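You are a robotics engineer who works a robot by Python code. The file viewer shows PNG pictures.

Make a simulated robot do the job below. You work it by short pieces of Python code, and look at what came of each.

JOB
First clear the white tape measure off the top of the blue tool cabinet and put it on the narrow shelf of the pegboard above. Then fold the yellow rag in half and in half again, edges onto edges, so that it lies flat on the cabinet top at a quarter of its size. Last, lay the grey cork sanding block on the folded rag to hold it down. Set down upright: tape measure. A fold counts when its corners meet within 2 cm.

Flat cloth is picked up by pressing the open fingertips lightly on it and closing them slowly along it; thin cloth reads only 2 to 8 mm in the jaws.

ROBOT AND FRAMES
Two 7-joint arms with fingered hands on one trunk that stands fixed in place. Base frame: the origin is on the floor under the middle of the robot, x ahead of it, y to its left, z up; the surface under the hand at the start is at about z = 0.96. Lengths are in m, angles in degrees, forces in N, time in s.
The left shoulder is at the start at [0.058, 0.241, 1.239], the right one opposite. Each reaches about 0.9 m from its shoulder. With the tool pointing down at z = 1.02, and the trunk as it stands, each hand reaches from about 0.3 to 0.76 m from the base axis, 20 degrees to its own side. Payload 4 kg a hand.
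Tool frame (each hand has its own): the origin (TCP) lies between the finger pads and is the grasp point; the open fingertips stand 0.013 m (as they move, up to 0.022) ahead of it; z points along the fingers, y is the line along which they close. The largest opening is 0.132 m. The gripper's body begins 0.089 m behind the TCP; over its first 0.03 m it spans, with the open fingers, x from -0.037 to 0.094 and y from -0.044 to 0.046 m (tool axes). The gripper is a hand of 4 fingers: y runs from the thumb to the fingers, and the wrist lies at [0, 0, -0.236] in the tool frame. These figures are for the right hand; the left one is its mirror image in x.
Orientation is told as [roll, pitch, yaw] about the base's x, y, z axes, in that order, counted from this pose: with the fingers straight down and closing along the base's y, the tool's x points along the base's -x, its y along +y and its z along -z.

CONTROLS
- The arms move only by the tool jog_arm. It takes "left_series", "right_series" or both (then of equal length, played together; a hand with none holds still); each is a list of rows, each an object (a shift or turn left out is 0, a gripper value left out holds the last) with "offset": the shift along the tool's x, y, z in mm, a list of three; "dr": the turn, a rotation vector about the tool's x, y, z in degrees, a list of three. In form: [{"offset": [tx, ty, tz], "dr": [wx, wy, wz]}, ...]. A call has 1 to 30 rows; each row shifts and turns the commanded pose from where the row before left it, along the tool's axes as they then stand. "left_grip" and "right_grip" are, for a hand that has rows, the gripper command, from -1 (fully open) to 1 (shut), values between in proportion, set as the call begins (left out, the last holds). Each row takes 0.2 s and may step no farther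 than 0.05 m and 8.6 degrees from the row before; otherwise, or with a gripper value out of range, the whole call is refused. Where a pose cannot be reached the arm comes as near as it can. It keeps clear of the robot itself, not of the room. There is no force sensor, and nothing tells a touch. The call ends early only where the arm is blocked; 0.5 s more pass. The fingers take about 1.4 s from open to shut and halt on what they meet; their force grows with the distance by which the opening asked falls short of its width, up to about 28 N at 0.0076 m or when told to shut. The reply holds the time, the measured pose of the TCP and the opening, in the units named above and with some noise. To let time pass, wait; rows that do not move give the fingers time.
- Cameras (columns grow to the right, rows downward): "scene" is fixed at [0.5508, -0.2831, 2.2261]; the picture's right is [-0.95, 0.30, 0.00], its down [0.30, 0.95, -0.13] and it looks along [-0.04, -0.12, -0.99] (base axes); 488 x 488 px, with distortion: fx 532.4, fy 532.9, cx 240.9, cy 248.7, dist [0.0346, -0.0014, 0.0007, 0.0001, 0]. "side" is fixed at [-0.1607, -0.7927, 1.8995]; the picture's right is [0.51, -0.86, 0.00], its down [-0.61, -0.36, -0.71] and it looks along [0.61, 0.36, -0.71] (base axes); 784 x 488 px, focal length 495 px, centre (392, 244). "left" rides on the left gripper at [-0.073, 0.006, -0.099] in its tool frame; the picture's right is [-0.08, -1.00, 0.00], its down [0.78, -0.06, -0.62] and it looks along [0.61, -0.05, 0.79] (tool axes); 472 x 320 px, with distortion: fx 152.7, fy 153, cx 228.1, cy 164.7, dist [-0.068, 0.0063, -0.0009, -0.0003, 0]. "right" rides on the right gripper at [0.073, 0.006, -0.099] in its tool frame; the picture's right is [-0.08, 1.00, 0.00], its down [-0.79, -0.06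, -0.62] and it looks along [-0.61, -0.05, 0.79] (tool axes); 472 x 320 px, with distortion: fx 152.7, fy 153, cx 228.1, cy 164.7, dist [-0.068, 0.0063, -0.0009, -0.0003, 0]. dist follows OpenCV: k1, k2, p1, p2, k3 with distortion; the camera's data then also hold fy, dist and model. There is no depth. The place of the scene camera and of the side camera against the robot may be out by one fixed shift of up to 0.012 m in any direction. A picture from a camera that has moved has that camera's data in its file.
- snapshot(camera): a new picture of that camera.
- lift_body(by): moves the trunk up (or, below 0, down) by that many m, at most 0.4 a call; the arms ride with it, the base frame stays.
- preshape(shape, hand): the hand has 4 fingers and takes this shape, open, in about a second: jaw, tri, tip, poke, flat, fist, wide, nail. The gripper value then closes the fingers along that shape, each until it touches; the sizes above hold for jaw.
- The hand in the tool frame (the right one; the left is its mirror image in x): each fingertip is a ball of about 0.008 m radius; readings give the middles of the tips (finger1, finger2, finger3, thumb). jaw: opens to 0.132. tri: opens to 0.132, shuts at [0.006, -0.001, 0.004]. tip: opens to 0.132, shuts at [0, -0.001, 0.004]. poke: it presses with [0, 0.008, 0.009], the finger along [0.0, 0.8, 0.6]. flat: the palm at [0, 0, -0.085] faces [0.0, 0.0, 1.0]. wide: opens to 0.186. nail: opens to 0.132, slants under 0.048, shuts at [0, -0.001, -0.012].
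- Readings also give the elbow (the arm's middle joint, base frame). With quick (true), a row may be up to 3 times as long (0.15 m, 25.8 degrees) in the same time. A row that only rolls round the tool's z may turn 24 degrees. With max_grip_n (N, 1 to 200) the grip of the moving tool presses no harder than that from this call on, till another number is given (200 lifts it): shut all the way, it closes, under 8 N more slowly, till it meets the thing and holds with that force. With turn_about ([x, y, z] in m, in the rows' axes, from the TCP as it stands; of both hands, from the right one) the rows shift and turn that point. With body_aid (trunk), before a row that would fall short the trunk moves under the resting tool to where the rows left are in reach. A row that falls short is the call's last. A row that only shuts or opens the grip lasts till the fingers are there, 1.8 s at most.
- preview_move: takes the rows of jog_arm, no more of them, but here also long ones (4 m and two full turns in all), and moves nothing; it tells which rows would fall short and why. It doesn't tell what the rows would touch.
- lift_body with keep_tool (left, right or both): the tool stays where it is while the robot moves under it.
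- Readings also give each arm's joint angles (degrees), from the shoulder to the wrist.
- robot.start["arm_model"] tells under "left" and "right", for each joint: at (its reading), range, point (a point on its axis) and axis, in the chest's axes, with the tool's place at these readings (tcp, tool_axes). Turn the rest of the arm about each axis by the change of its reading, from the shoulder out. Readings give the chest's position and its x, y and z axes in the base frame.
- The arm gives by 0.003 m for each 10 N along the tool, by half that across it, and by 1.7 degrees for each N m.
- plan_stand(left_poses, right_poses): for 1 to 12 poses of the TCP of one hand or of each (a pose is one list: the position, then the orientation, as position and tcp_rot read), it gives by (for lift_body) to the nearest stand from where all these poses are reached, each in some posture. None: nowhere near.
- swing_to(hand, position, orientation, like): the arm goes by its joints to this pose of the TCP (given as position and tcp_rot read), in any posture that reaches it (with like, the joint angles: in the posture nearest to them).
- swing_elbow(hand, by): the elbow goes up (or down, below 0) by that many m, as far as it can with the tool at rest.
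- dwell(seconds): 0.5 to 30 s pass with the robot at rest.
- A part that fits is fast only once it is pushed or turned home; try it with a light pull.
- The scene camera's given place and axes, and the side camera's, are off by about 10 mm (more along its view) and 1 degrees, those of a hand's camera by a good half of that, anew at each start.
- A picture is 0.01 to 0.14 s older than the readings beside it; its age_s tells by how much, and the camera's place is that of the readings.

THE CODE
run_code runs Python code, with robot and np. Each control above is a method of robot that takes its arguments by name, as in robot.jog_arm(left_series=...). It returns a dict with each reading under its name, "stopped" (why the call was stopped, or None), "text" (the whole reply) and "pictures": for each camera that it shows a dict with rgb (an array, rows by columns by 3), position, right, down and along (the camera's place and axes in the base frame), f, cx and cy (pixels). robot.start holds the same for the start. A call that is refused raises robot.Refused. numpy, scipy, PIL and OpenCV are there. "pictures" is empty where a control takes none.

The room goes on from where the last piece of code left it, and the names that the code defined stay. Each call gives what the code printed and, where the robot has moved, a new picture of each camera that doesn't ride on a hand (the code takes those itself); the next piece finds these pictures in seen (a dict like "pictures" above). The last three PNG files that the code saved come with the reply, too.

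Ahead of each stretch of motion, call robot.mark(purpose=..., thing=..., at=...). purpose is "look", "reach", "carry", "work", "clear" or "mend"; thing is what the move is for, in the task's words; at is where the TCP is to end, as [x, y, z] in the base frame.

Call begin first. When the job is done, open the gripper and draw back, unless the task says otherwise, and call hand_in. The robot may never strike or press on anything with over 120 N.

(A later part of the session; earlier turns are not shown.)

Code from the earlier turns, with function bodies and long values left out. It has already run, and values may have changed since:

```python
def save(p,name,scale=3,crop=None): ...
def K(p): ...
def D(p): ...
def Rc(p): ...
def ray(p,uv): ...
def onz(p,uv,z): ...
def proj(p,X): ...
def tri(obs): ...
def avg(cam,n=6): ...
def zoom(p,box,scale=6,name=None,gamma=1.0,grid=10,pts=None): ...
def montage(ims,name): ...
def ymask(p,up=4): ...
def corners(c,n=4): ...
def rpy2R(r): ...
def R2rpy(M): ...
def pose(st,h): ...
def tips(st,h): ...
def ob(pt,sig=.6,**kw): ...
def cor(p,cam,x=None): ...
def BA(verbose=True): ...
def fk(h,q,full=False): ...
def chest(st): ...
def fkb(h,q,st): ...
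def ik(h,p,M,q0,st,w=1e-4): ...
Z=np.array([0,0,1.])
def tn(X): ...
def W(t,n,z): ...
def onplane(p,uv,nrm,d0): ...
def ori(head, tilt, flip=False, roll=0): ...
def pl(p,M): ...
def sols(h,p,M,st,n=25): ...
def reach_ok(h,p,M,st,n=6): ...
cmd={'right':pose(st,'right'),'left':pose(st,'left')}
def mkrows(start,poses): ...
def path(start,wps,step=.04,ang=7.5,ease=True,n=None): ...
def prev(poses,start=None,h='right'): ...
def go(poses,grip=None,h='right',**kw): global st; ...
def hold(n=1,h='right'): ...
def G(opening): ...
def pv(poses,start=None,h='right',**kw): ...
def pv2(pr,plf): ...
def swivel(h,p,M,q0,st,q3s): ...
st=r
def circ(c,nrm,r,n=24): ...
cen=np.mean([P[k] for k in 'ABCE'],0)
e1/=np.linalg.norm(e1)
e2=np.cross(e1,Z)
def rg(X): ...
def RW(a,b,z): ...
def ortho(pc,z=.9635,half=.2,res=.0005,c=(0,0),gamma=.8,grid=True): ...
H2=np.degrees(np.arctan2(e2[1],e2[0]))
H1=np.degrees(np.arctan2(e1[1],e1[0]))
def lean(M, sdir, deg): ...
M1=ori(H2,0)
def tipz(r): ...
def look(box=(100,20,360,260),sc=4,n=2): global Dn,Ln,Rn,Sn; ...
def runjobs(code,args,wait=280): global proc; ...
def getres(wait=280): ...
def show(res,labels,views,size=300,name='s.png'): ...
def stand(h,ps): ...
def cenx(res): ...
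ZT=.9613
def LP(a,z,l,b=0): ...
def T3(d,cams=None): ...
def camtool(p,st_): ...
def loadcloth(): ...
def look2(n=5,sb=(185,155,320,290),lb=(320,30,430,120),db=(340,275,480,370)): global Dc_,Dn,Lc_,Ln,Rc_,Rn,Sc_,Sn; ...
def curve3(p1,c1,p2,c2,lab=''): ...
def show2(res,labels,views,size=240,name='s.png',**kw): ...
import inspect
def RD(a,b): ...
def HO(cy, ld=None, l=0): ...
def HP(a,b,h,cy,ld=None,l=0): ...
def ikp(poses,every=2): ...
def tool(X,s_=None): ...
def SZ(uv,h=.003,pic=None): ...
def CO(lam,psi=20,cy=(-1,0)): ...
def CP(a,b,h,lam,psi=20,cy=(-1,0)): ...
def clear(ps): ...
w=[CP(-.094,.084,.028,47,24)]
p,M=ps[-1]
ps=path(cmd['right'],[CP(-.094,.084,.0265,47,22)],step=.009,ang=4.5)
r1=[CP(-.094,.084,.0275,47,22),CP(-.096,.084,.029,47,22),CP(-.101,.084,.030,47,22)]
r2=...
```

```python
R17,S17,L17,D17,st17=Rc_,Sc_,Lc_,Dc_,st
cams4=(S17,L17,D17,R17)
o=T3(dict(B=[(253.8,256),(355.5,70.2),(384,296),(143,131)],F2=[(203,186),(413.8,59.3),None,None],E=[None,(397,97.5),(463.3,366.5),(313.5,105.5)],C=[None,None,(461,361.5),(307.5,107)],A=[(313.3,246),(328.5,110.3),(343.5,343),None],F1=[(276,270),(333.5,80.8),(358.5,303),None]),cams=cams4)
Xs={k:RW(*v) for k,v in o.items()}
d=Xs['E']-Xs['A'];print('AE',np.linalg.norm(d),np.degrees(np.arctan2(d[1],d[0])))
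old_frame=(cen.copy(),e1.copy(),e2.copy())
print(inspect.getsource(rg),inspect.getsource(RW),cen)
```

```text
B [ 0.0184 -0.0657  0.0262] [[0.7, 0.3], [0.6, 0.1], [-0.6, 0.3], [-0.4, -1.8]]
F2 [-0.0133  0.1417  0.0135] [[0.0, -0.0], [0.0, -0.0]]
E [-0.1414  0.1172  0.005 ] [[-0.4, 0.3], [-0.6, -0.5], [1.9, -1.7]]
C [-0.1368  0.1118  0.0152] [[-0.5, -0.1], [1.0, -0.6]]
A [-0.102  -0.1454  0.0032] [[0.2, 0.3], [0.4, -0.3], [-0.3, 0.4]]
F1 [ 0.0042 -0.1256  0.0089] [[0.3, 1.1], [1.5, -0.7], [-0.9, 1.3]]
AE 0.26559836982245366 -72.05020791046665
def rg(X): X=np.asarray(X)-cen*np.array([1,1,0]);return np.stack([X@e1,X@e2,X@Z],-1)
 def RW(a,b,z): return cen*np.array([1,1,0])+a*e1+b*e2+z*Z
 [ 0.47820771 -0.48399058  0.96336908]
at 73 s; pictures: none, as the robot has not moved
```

```python
def setframe(Ap,Ep,half=.132):
    global cen,e1,e2,H1,H2,M1
    d=(Ep-Ap)*[1,1,0];e2=d/np.linalg.norm(d);e1=np.cross(Z,e2);cen=(Ap+Ep)/2+half*e1;cen[2]=ZT
    H2=np.degrees(np.arctan2(e2[1],e2[0]));H1=H2+90;M1=ori(H2,0);print(cen,e1,e2,H1)
setframe(Xs['A'],Xs['E'])
for k,v in Xs.items(): print(k,(rg(v)-[0,0,ZT]).round(4))
eS=[(253.8,256),(253.5,250),(253,244),(253,238),(253.7,232),(255.5,226),(258,220),(262,215),(266.5,211),(269.5,206),(270,199)]
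eD=[(384,296),(388,299.5),(392,303),(397,306.5),(401,309.5),(404,313.5),(405.5,319),(406,325),(405.5,331),(407.5,336.5)]
eL=[(355.5,70.2),(360,72),(364,74.5),(368,77.5),(371,81),(373,86),(372.5,91),(371.3,95),(372.5,99),(377,100)]
eR=[(143,131),(150,128.5),(158,127.5),(165,129),(173,133),(181,138.5),(189,144.5),(196,150)]
np.set_printoptions(suppress=True,linewidth=150)
curve3(S17,eS,D17,eD,'S/D');curve3(S17,eS,R17,eR,'S/R');curve3(S17,eS,L17,eL,'S/L')
montage([ortho(S17,z=.975,half=.18,res=.0004),zoom(R17,(130,90,250,190),8,gamma=.9)],'a.png');
```

```text
[ 0.4885532  -0.48494226  0.9613    ] [ 0.95132694  0.30818347 -0.        ] [ 0.30818347 -0.95132694  0.        ] 17.949792089533346
B [-0.0011 -0.0718  0.0262]
F2 [-0.0017  0.1381  0.0135]
E [-0.132   0.1328  0.005 ]
C [-0.1282  0.1268  0.0152]
A [-0.132  -0.1328  0.0032]
F1 [-0.024  -0.129   0.0089]
S/D
[[-0.0001 -0.0703  0.0268  0.0742]
 [-0.0079 -0.0584  0.0258  0.0807]
 [-0.0155 -0.0461  0.0243  0.0966]
 [-0.0235 -0.0349  0.0268  0.0754]
 [-0.0326 -0.0249  0.0317  0.0414]
 [-0.0436 -0.0165  0.0372  0.035 ]
 [-0.0604 -0.0053  0.0124  0.013 ]
 [-0.0691 -0.0059  0.0506  0.0304]
 [-0.0869 -0.0016  0.0282  0.1144]
 [-0.0949  0.0005  0.055   0.027 ]
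 [-0.1077  0.0147  0.0436  3.5435]]
S/R
[[-0.0014 -0.0693  0.0139  2.4507]
 [-0.0081 -0.0583  0.0243  1.5415]
 [-0.0143 -0.0471  0.0347  0.8619]
 [-0.0221 -0.036   0.0382  0.1487]
 [-0.0319 -0.0254  0.0367  0.0293]
 [-0.0434 -0.0166  0.0387  0.0924]
 [-0.056  -0.0089  0.0416  0.1198]
 [-0.0705 -0.0048  0.0416  0.0719]
 [-0.085  -0.003   0.0397  0.0965]
 [-0.0961  0.0014  0.0481  8.6997]
 [-0.1046  0.0124  0.06   15.8418]]
S/L
[[-0.0008 -0.0698  0.0203  0.2985]
 [-0.0078 -0.0585  0.0268  0.0286]
 [-0.0153 -0.0462  0.0258  0.0288]
 [-0.0235 -0.0349  0.0273  0.0312]
 [-0.0326 -0.0248  0.0312  0.0177]
 [-0.0438 -0.0163  0.0357  0.056 ]
 [-0.0567 -0.0083  0.0367  0.04  ]
 [-0.0714 -0.0041  0.0362  0.0546]
 [-0.0857 -0.0024  0.0352  0.0565]
 [-0.0989  0.0034  0.0332  0.0357]
 [-0.1119  0.0178  0.0218  0.0259]]
at 73 s; pictures: a.png
```

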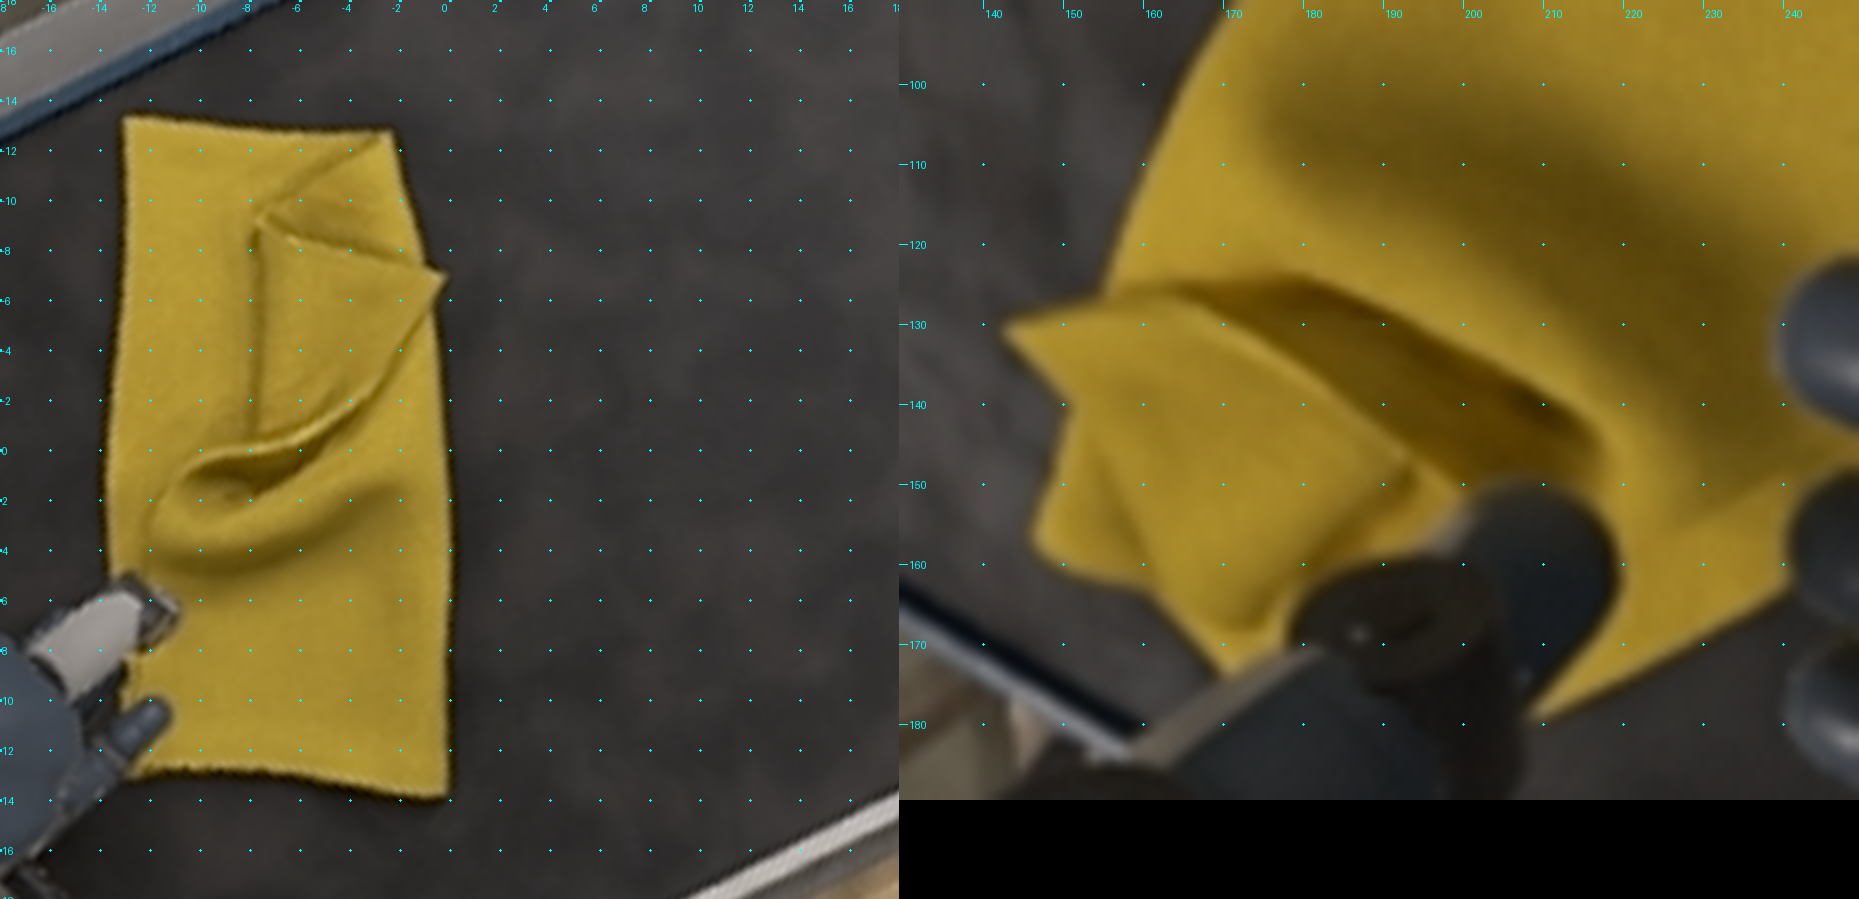

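```python
def FP(a,b,h,lam,cy=(1,0),psi=0):
    # fingers on the +cy side; lam>0: wrist leans toward the thumb side (-cy); psi>0: wrist leans toward +e2 side
    M=HO(cy)
    if psi: M=lean(M,RD(-cy[1],cy[0]),psi)
    if lam: M=lean(M,-RD(*cy),lam)
    return (RW(a,b,ZT+h),M)
wA=[HP(-.07,0,.10,(.3,.95),(-1,0),5),FP(-.015,-.06,.07,-15),FP(-.02,-.068,.03,-18)]
pA=path(cmd['right'],wA);print(len(pA),pv(pA));ikp(pA,4)
for cy,lam,psi in (((1,0),45,0),((.92,.38),45,0),((1,0),45,15),((.95,.3),38,10)):
    wB=[FP(0,-.08,.07,-5),FP(.02,-.10,.11,0),FP(-.06,-.115,.10,25,cy,psi/2),FP(-.122,-.122,.028,lam,cy,psi)]
    pB=path(pA[-1],wB);print(cy,lam,psi,len(pB))
    q=np.array(st['right_joint angles'])
    for p,M in pA+pB: q,e=ik('right',p,M,q,st)
    print(q.round(0),e,np.linalg.norm(p-.236*M[:,2]-[.058,-.241,1.24]).round(3),fkb('right',q,st)[2][3].round(3))
    print(pv([pA[len(pA)//3],pA[2*len(pA)//3],pA[-1]]+pB))
```

```text
22 every row is in reach
0 [124. 100.  69.  94. -77. -88. 106.] 0.0001 wrist d 0.496 n [-0.217  0.699  1.271]
4 [123.  95.  69.  99. -81. -92.  90.] 0.0 wrist d 0.474 n [-0.151  0.682  1.289]
8 [123.  89.  69. 106. -86. -93.  75.] 0.0 wrist d 0.446 n [-0.085  0.652  1.296]
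12 [120.  80.  67. 102. -81. -95.  52.] 0.0 wrist d 0.463 n [-0.032  0.66   1.295]
16 [117.  71.  66.  97. -78. -97.  28.] 0.0 wrist d 0.483 n [0.029 0.666 1.28 ]
20 [111.  63.  64.  96. -79. -97.  12.] 0.0 wrist d 0.488 n [0.078 0.654 1.233]
21 [109.  63.  63.  96. -79. -95.  12.] 0.0 wrist d 0.489 n [0.081 0.652 1.216]
(1, 0) 45 0 11
[ 117.  135.   59.  144. -105.  -52.   -7.] 0.0040499500936490695 0.261 [-0.137 -0.503  1.129]
right hand would fall short: row 13 (row 13: joint 4 at its end (1 is at the shoulder); short by 0.021 m and 4.0 degrees; the last pose is in reach with the trunk moved by 0.05 m; with body_aid the robot looks for a place from which the rows are in reach)
(0.92, 0.38) 45 0 13
[  74.  119.   78.  144. -143.  -30.   55.] 0.0514218410024853 0.206 [-0.077 -0.555  1.276]
right hand would fall short: row 13, 14, 15, 16 (row 13: joint 4 at its end (1 is at the shoulder); short by 0.01 m and 3.0 degrees; no clear posture reaches the last pose from here; it does with the tool turned by [2.0, 30.0, 0.0] degrees about the base axes; with body_aid the robot looks for a place from which the rows are in reach)
(1, 0) 45 15 12
[119. 131.  60. 133. -81. -57. -26.] 6.418271632349153e-06 0.321 [-0.117 -0.517  1.13 ]
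every row is in reach
(0.95, 0.3) 38 10 12
[ 118.  130.   60.  144. -106.  -58.   13.] 0.007767331094838178 0.256 [-0.113 -0.522  1.138]
right hand would fall short: row 14, 15 (row 14: joint 4 at its end (1 is at the shoulder); short by 0.028 m and 3.0 degrees; the last pose is in reach with the trunk moved by 0.05 m; with body_aid the robot looks for a place from which the rows are in reach)
at 73 s; pictures: scene, side
```

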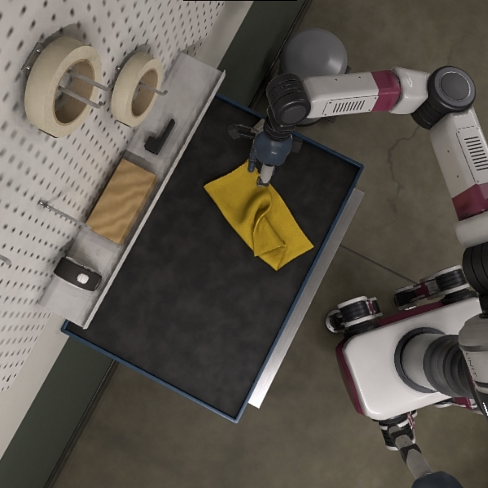

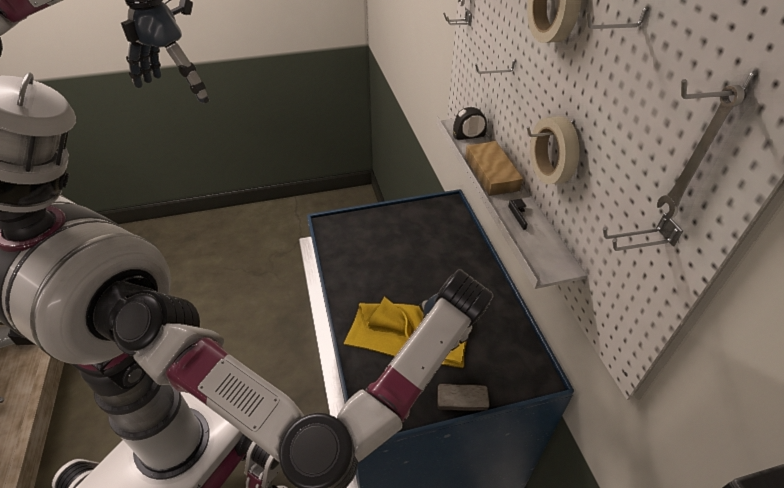

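```python
PS=[FP(-.02,-.068,.02,-18),FP(.02,-.10,.11,0),FP(-.122,-.122,.028,45,(.97,.25)),FP(-.15,-.125,.035,42,(.97,.25)),HP(-.066,.11,.015,(0,1)),HP(-.066,-.12,.04,(0,1),(0,-1),35),(np.array([.337,-.682,.975]),ori(-61,0))]
for i in range(len(PS)): print(i,stand('right',[PS[i]]))
print(robot.plan_stand(right_poses=[pl(p,M) for p,M in PS[:5]+PS[6:]])['text'][:600])
st_=dict(st);st_['chest position']=list(np.array(st['chest position'])+[0,0,.1])
for p,M in PS:
    q,e=ik('right',p,M,[115,95,65,105,-85,-80,0],st_);print(q.round(0),round(e,4),np.linalg.norm(p-.236*M[:,2]-[.058,-.241,1.34]).round(3),fkb('right',q,st_)[2][3].round(3))
```

```text
0 0.0
1 0.0
2 None
3 None
4 -0.1
5 0.0
6 0.0
by: None
[100.  58.  55.  91. -82. -80.  11.] 0.0 0.506 [ 0.26  -0.519  1.352]
[111.  67.  61. 107. -86. -77.  19.] 0.0002 0.444 [ 0.212 -0.546  1.376]
[ 116.  132.   33.  142. -151.  -39.   29.] 0.0001 0.277 [-0.128 -0.508  1.228]
[ 109.  134.   39.  144. -144.  -39.   24.] 0.0026 0.264 [-0.149 -0.5    1.248]
[102.  75.  54.  75. -80. -65.  69.] 0.0001 0.56 [ 0.171 -0.566  1.34 ]
[  96.   61.   54.  132. -129.  -96.  150.] 0.0002 0.324 [ 0.246 -0.529  1.336]
[108.  96.  54.  82. -89. -70. -42.] 0.0002 0.538 [ 0.054 -0.584  1.319]
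at 73 s; pictures: scene, side
```

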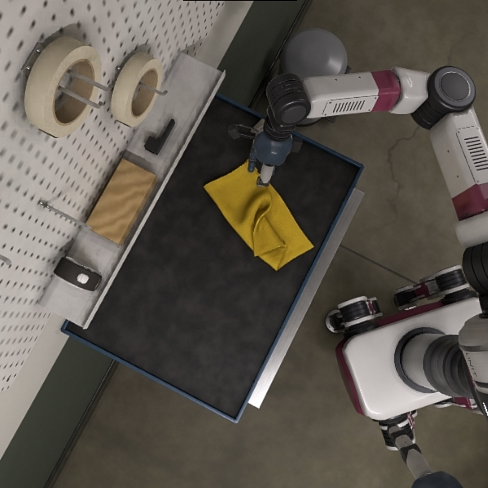

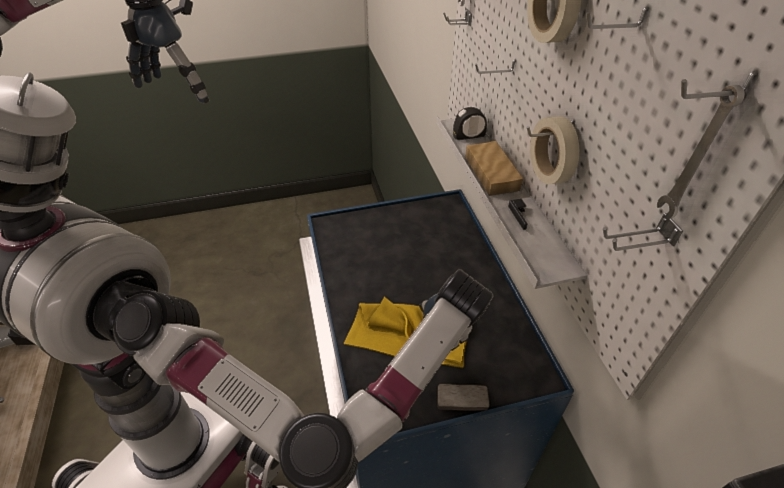

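```python
print(pv([HP(-.066,.11,.015,(0,1))]))
for lam in (35,40,45):
  for cy,psi in (((1,0),10),((1,0),0),((.97,.25),0),((.92,.38),0)):
    p,M=FP(-.122,-.122,.028,lam,cy,psi);p2,M2=FP(-.145,-.125,.035,lam,cy,psi)
    print(lam,cy,psi,[np.linalg.norm(pp-.236*M[:,2]-[.058,-.241,z]).round(3) for z in (1.24,1.34) for pp in(p,p2)],stand('right',[(p,M),(p2,M2)]))
```

```text
every row is in reach
35 (1, 0) 10 [np.float64(0.301), np.float64(0.291), np.float64(0.335), np.float64(0.325)] 0.0
35 (1, 0) 0 [np.float64(0.261), np.float64(0.251), np.float64(0.299), np.float64(0.288)] None
35 (0.97, 0.25) 0 [np.float64(0.231), np.float64(0.22), np.float64(0.274), np.float64(0.262)] None
35 (0.92, 0.38) 0 [np.float64(0.218), np.float64(0.205), np.float64(0.262), np.float64(0.249)] None
40 (1, 0) 10 [np.float64(0.3), np.float64(0.291), np.float64(0.338), np.float64(0.328)] 0.0
40 (1, 0) 0 [np.float64(0.26), np.float64(0.251), np.float64(0.302), np.float64(0.292)] None
40 (0.97, 0.25) 0 [np.float64(0.226), np.float64(0.216), np.float64(0.274), np.float64(0.263)] None
40 (0.92, 0.38) 0 [np.float64(0.21), np.float64(0.199), np.float64(0.261), np.float64(0.249)] None
45 (1, 0) 10 [np.float64(0.3), np.float64(0.293), np.float64(0.343), np.float64(0.334)] 0.0
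45 (1, 0) 0 [np.float64(0.261), np.float64(0.253), np.float64(0.308), np.float64(0.299)] None
45 (0.97, 0.25) 0 [np.float64(0.224), np.float64(0.214), np.float64(0.277), np.float64(0.267)] None
45 (0.92, 0.38) 0 [np.float64(0.206), np.float64(0.195), np.float64(0.263), np.float64(0.252)] None
at 73 s; pictures: scene, side
```

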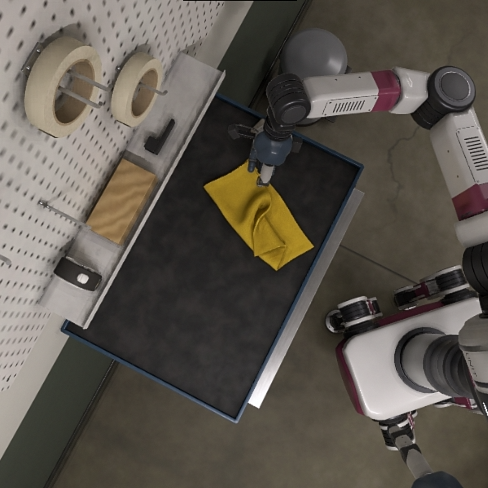

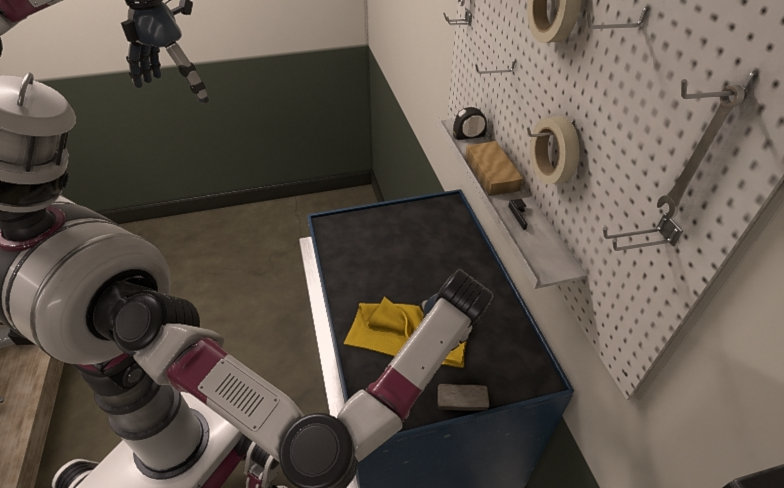

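```python
w=[HP(-.075,-.005,.092,(.3,.95),(-1,0),4),FP(-.018,-.066,.056,-17)]
ps=path(cmd['right'],w,ang=8.2);print(len(ps),pv(ps))
robot.mark(purpose="mend",thing="yellow rag (turned-back near corner)",at=ps[-1][0].round(4).tolist())
go(ps,grip=G(.05));print(np.array(tipz(st))-[0,0,ZT])
look2(sb=(190,145,325,280))
zoom(Rn,(120,40,340,240),7,'c.png',gamma=.9,grid=10);
```

```text
19 every row is in reach
t 77.3 stopped None pos [ 0.452  -0.4277  1.0183] err mm [0.9 0.  1. ] rot err [-0.1  0.1 -0. ] open 0.0495 q [114.3, 62.7, 60.5, 95.8, -77.4, -96.6, 11.6] elbow [0.2333, -0.5333, 1.2922] chest [0.0382, 0.0007, 1.2389]
[[ 0.0126 -0.0889  0.0422]
 [ 0.012  -0.0655  0.0424]
 [ 0.0131 -0.0426  0.043 ]
 [-0.0509 -0.0658  0.0633]]
at 77 s; pictures: scene, side, a.png, b.png, c.png
```

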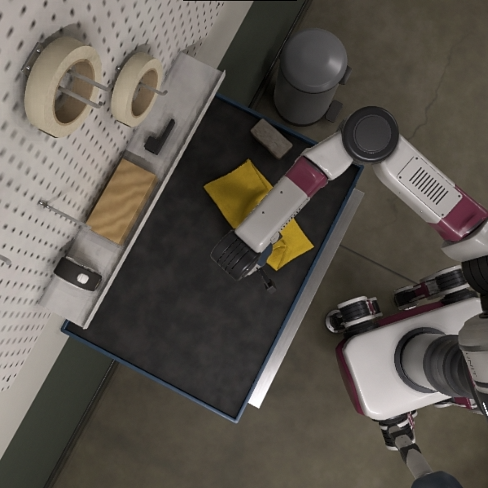

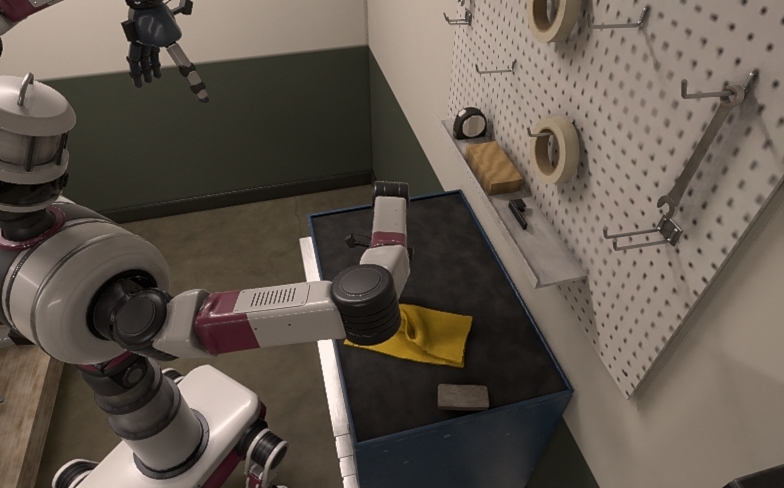

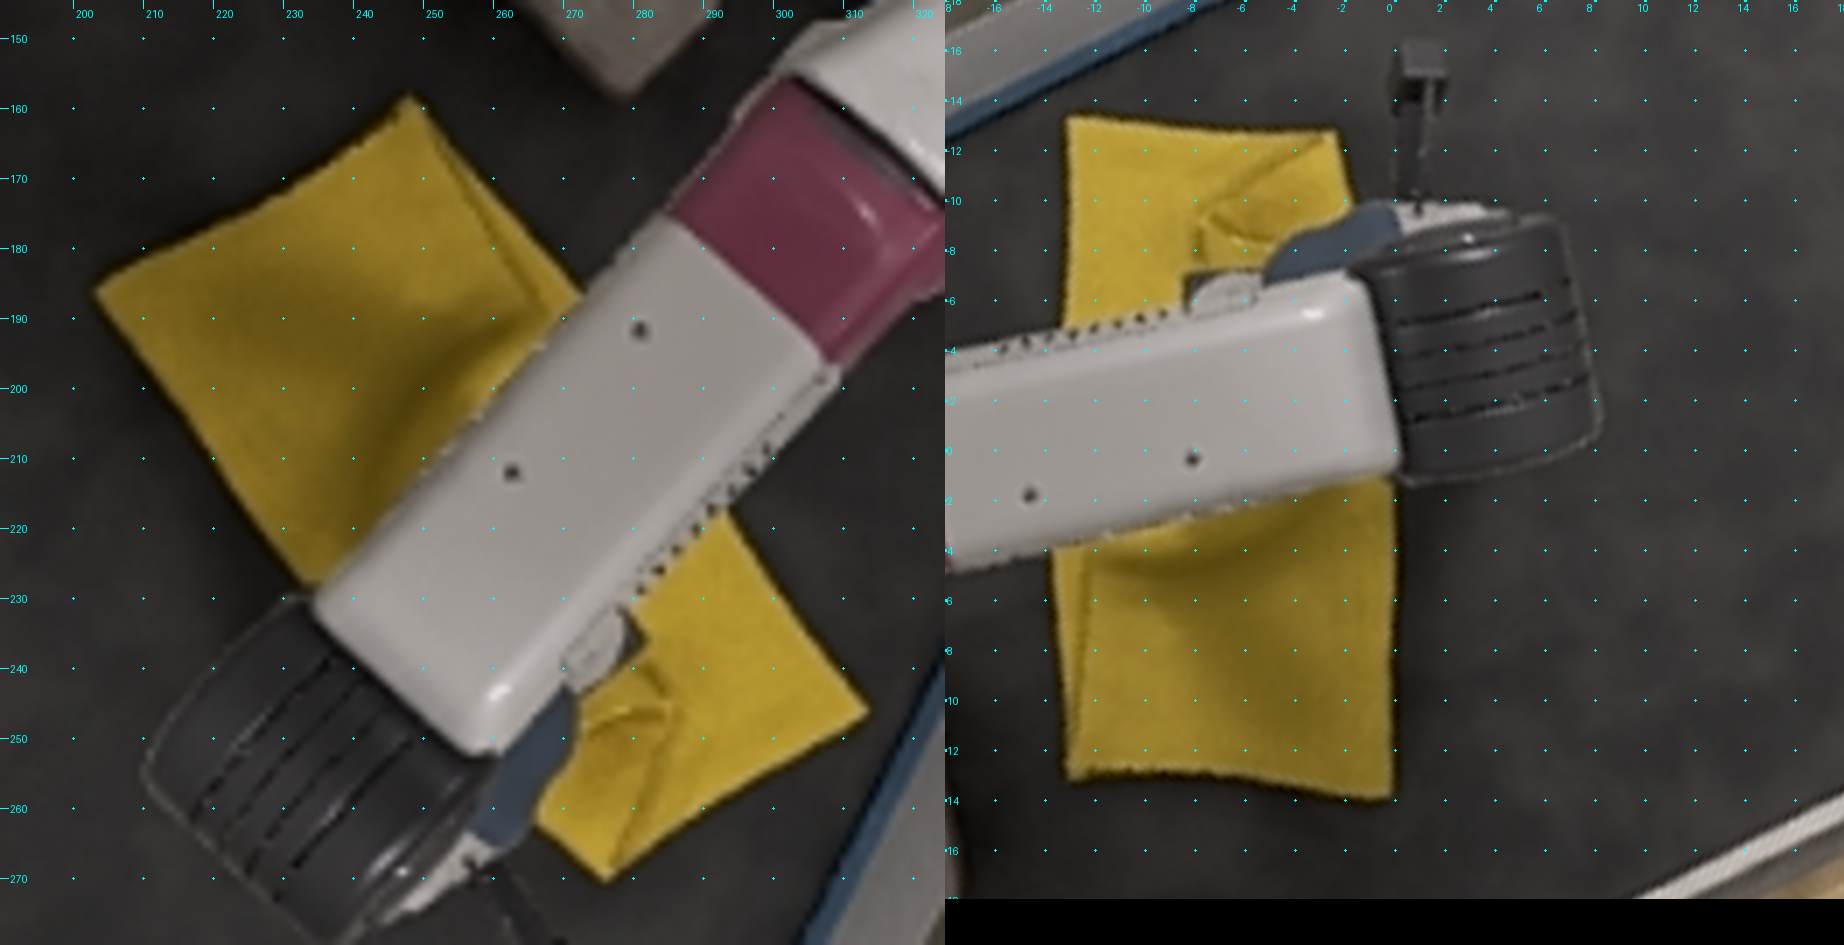

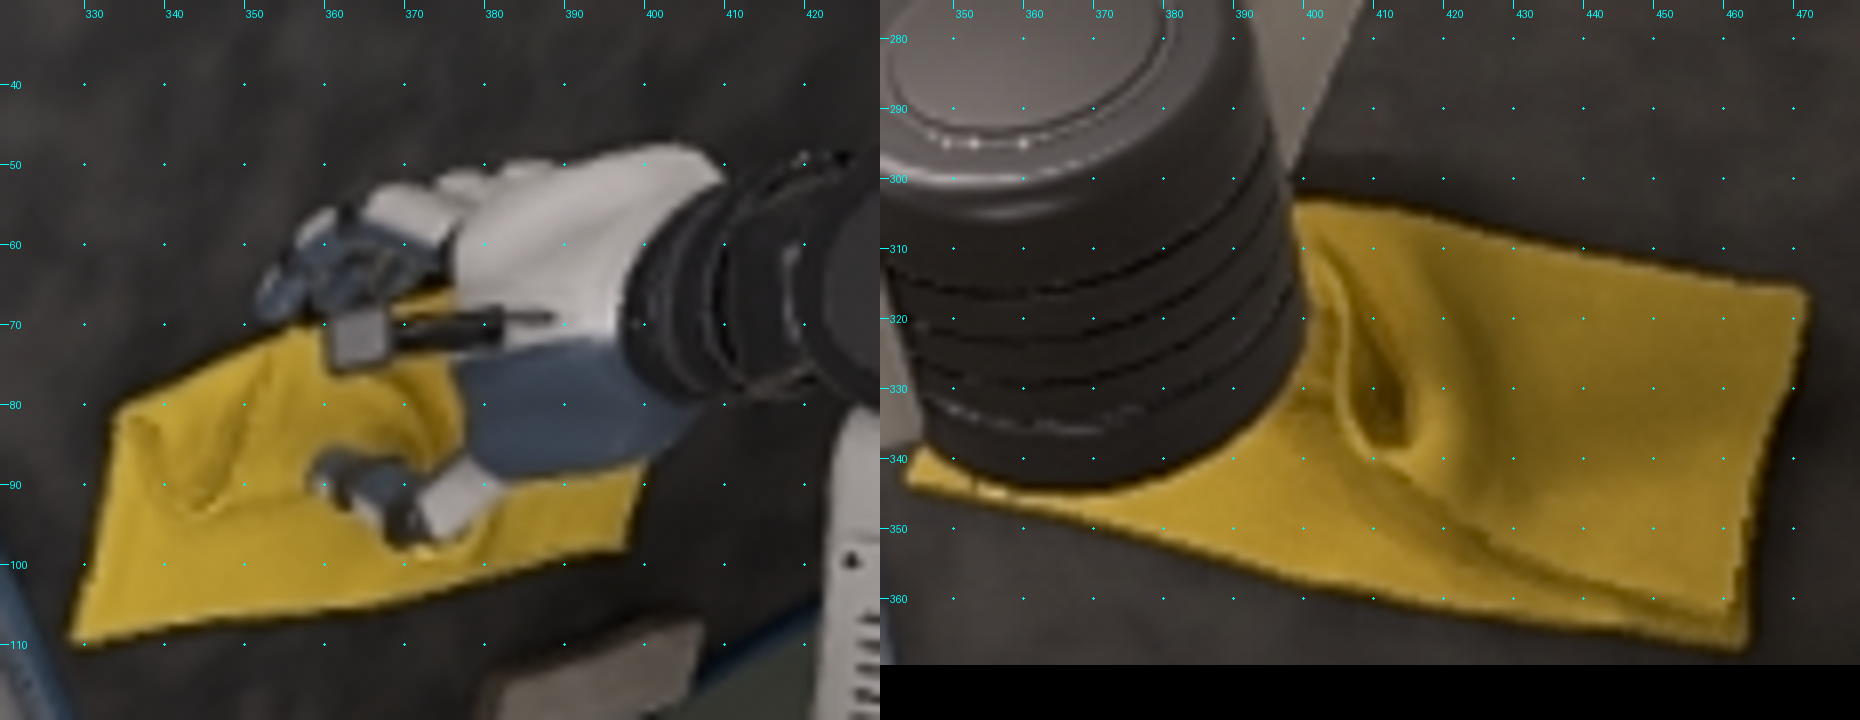

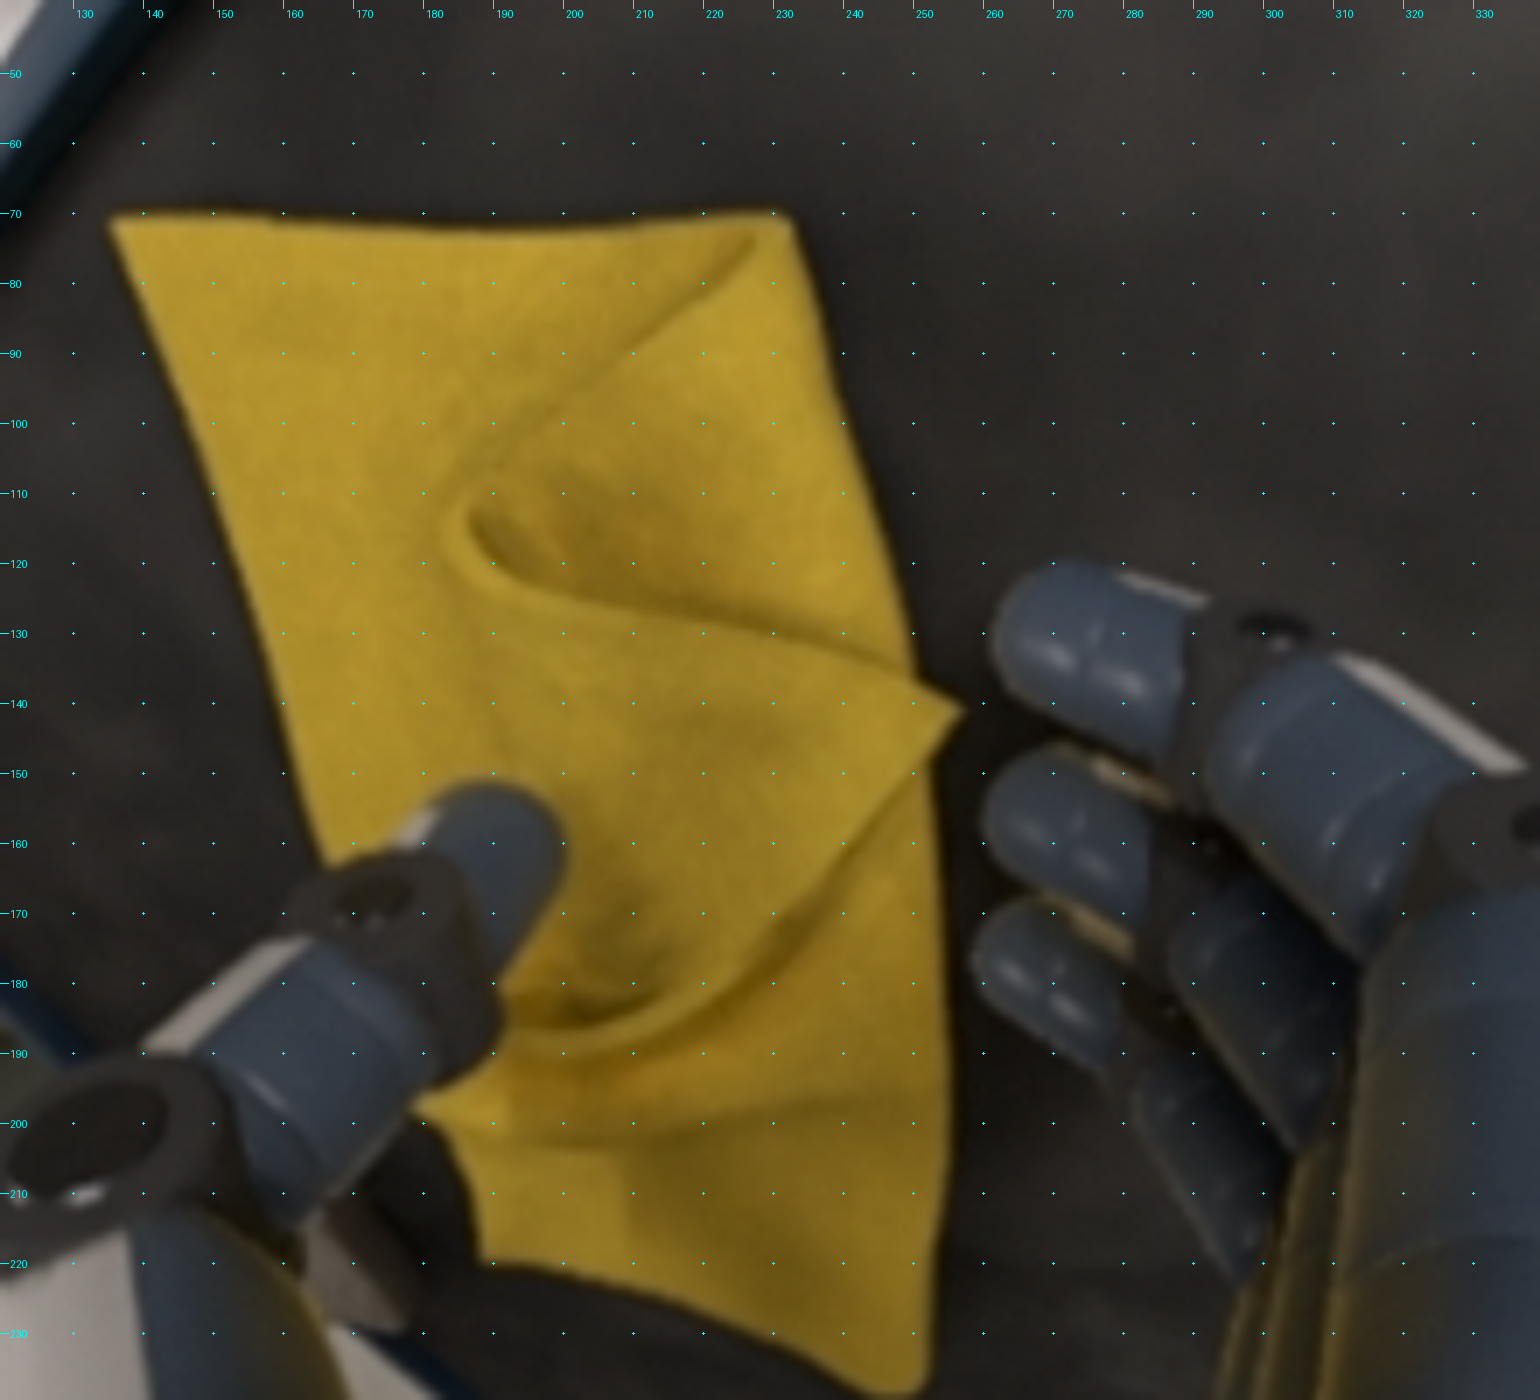

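```python
R18,S18,L18,D18,st18=Rc_,Sc_,Lc_,Dc_,st
o=T3(dict(B=[(253.8,256),(355.5,70.2),(384,296),(257,141)],A=[(313.3,246),(328.5,110.3),(343.5,343),(135.5,71)],F1=[(276,270),None,(358.5,303),(231.5,70.5)]),cams=(S17,L17,D17,R18))
o=T3(dict(B=[(384,296),(257,141),(143,131)]),cams=(D17,R18,R17))
seR=[(257,141),(247,136),(237,132),(225,129),(212,126.5),(200,124.5),(192,122),(186,118),(185,112)]
seS=[(253.8,256),(260,254),(266,251),(272,248),(278,245.5),(283,245),(285,246)]
curve3(R18,seR,S17,seS,'side edge R/S')
seD=[(384,296),(381,302),(377,308),(373,314),(370,320),(368,324)]
curve3(R18,seR,D17,seD,'side edge R/D')
beR=[(257,141),(250,149),(243,158),(236,167),(228,176),(220,183),(210,187.5)]
curve3(R18,beR,S17,eS,'BC edge R/S');curve3(R18,beR,D17,eD,'BC edge R/D')
for uv in [(245,117),(250,135),(252.5,155),(254,175),(255,195)]: print(uv,[SZ(uv,h,R18).tolist() for h in (.007,)])
```

```text
B [-0.0005 -0.0709  0.0253] [[0.3, 0.2], [0.7, -0.1], [-0.2, 0.4], [1.0, -0.6]]
A [-0.1323 -0.1324  0.0041] [[0.3, 0.0], [0.6, -0.1], [-0.2, 0.3], [0.5, -1.4]]
F1 [-0.0247 -0.1265  0.0153] [[0.1, -0.1], [-0.1, -0.0], [0.6, 0.1]]
B [-0.0022 -0.0712  0.0279] [[-0.5, 0.3], [-1.3, 0.4], [-0.7, -1.1]]
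side edge R/S
[[-0.0013 -0.0705  0.0258  0.0472]
 [-0.0111 -0.0734  0.0233  0.0177]
 [-0.0213 -0.0755  0.0208  0.0747]
 [-0.0335 -0.0773  0.0198  0.0343]
 [-0.0466 -0.0794  0.0203  0.0666]
 [-0.0575 -0.0824  0.0238  0.0565]
 [-0.0646 -0.0855  0.0258  0.0584]
 [-0.0709 -0.089   0.0248  0.0222]
 [-0.0741 -0.0929  0.0193  0.0794]]
side edge R/D
[[-0.0013 -0.0707  0.0263  0.0203]
 [-0.0112 -0.0731  0.0228  0.0727]
 [-0.0211 -0.0758  0.0213  0.0675]
 [-0.0326 -0.0786  0.0223  0.0451]
 [-0.045  -0.081   0.0238  0.0563]
 [-0.0564 -0.0834  0.0258  0.0755]
 [-0.0655 -0.0849  0.0243  0.0642]
 [-0.0736 -0.0873  0.0208  0.0462]
 [-0.0775 -0.0911  0.0144  0.6057]]
BC edge R/S
[[-0.0019 -0.0679  0.0213  0.0508]
 [-0.0084 -0.0582  0.0213  0.0441]
 [-0.0157 -0.0462  0.0213  0.0342]
 [-0.0226 -0.0364  0.0258  0.0662]
 [-0.0306 -0.0269  0.0317  0.0861]
 [-0.0387 -0.02    0.0377  0.0748]
 [-0.0514 -0.0117  0.0397  0.0838]]
BC edge R/D
[[-0.0012 -0.071   0.0268  0.4433]
 [-0.007  -0.0637  0.0297  0.0946]
 [-0.0144 -0.0502  0.0268  0.0324]
 [-0.0307 -0.0129 -0.002   0.0464]
 [-0.0312 -0.0255  0.0302  0.0235]
 [-0.0383 -0.0211  0.0387  0.3658]
 [-0.045  -0.0245  0.0506  0.0625]]
(245, 117) [[-0.0163, -0.0852, 0.007]]
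(250, 135) [[-0.0111, -0.0661, 0.007]]
(252.5, 155) [[-0.0079, -0.0413, 0.007]]
(254, 175) [[-0.0052, -0.0114, 0.007]]
(255, 195) [[-0.0024, 0.0257, 0.007]]
at 77 s; pictures: none, as the robot has not moved
```

```python
def FT(a,b,h,lam,op,cy=(1,0),psi=0):
    _,M=FP(0,0,0,lam,cy,psi);return (RW(a,b,ZT+h)-M@np.array([0,op/2+.008,.005]),M)
op=.036;bb=-.0685
ps=path(cmd['right'],[FT(.011,bb,.024,-23,op),FT(.006,bb,.0125,-25,op)],step=.012)
ps+=[FT(.001,bb,.012,-25,op),FT(-.002,bb,.014,-25,op),FT(-.0045,bb,.0185,-24,op),FT(-.007,bb,.023,-23,op),FT(-.009,bb,.0255,-22,op)]
print(len(ps),pv(ps))
robot.mark(purpose="mend",thing="yellow rag (turned-back near corner)",at=ps[-1][0].round(4).tolist())
go(ps,grip=G(op));print(np.array(tipz(st))-[0,0,ZT])
look2(sb=(190,145,325,280))
zoom(Rn,(120,40,340,240),7,'c.png',gamma=.9,grid=10);
```

```text
10 every row is in reach
t 79.7 stopped None pos [ 0.4381 -0.4281  1.0025] err mm [0.4 1.3 1.3] rot err [-0.2  0.2  0.1] open 0.0354 q [111.2, 61.2, 60.0, 94.6, -77.0, -98.6, 11.8] elbow [0.2394, -0.5285, 1.2903] chest [0.0381, 0.0002, 1.2407]
[[-0.0083 -0.0928  0.0266]
 [-0.0078 -0.07    0.0273]
 [-0.0082 -0.0461  0.0271]
 [-0.0576 -0.0694  0.0476]]
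at 80 s; pictures: scene, side, a.png, b.png, c.png
```

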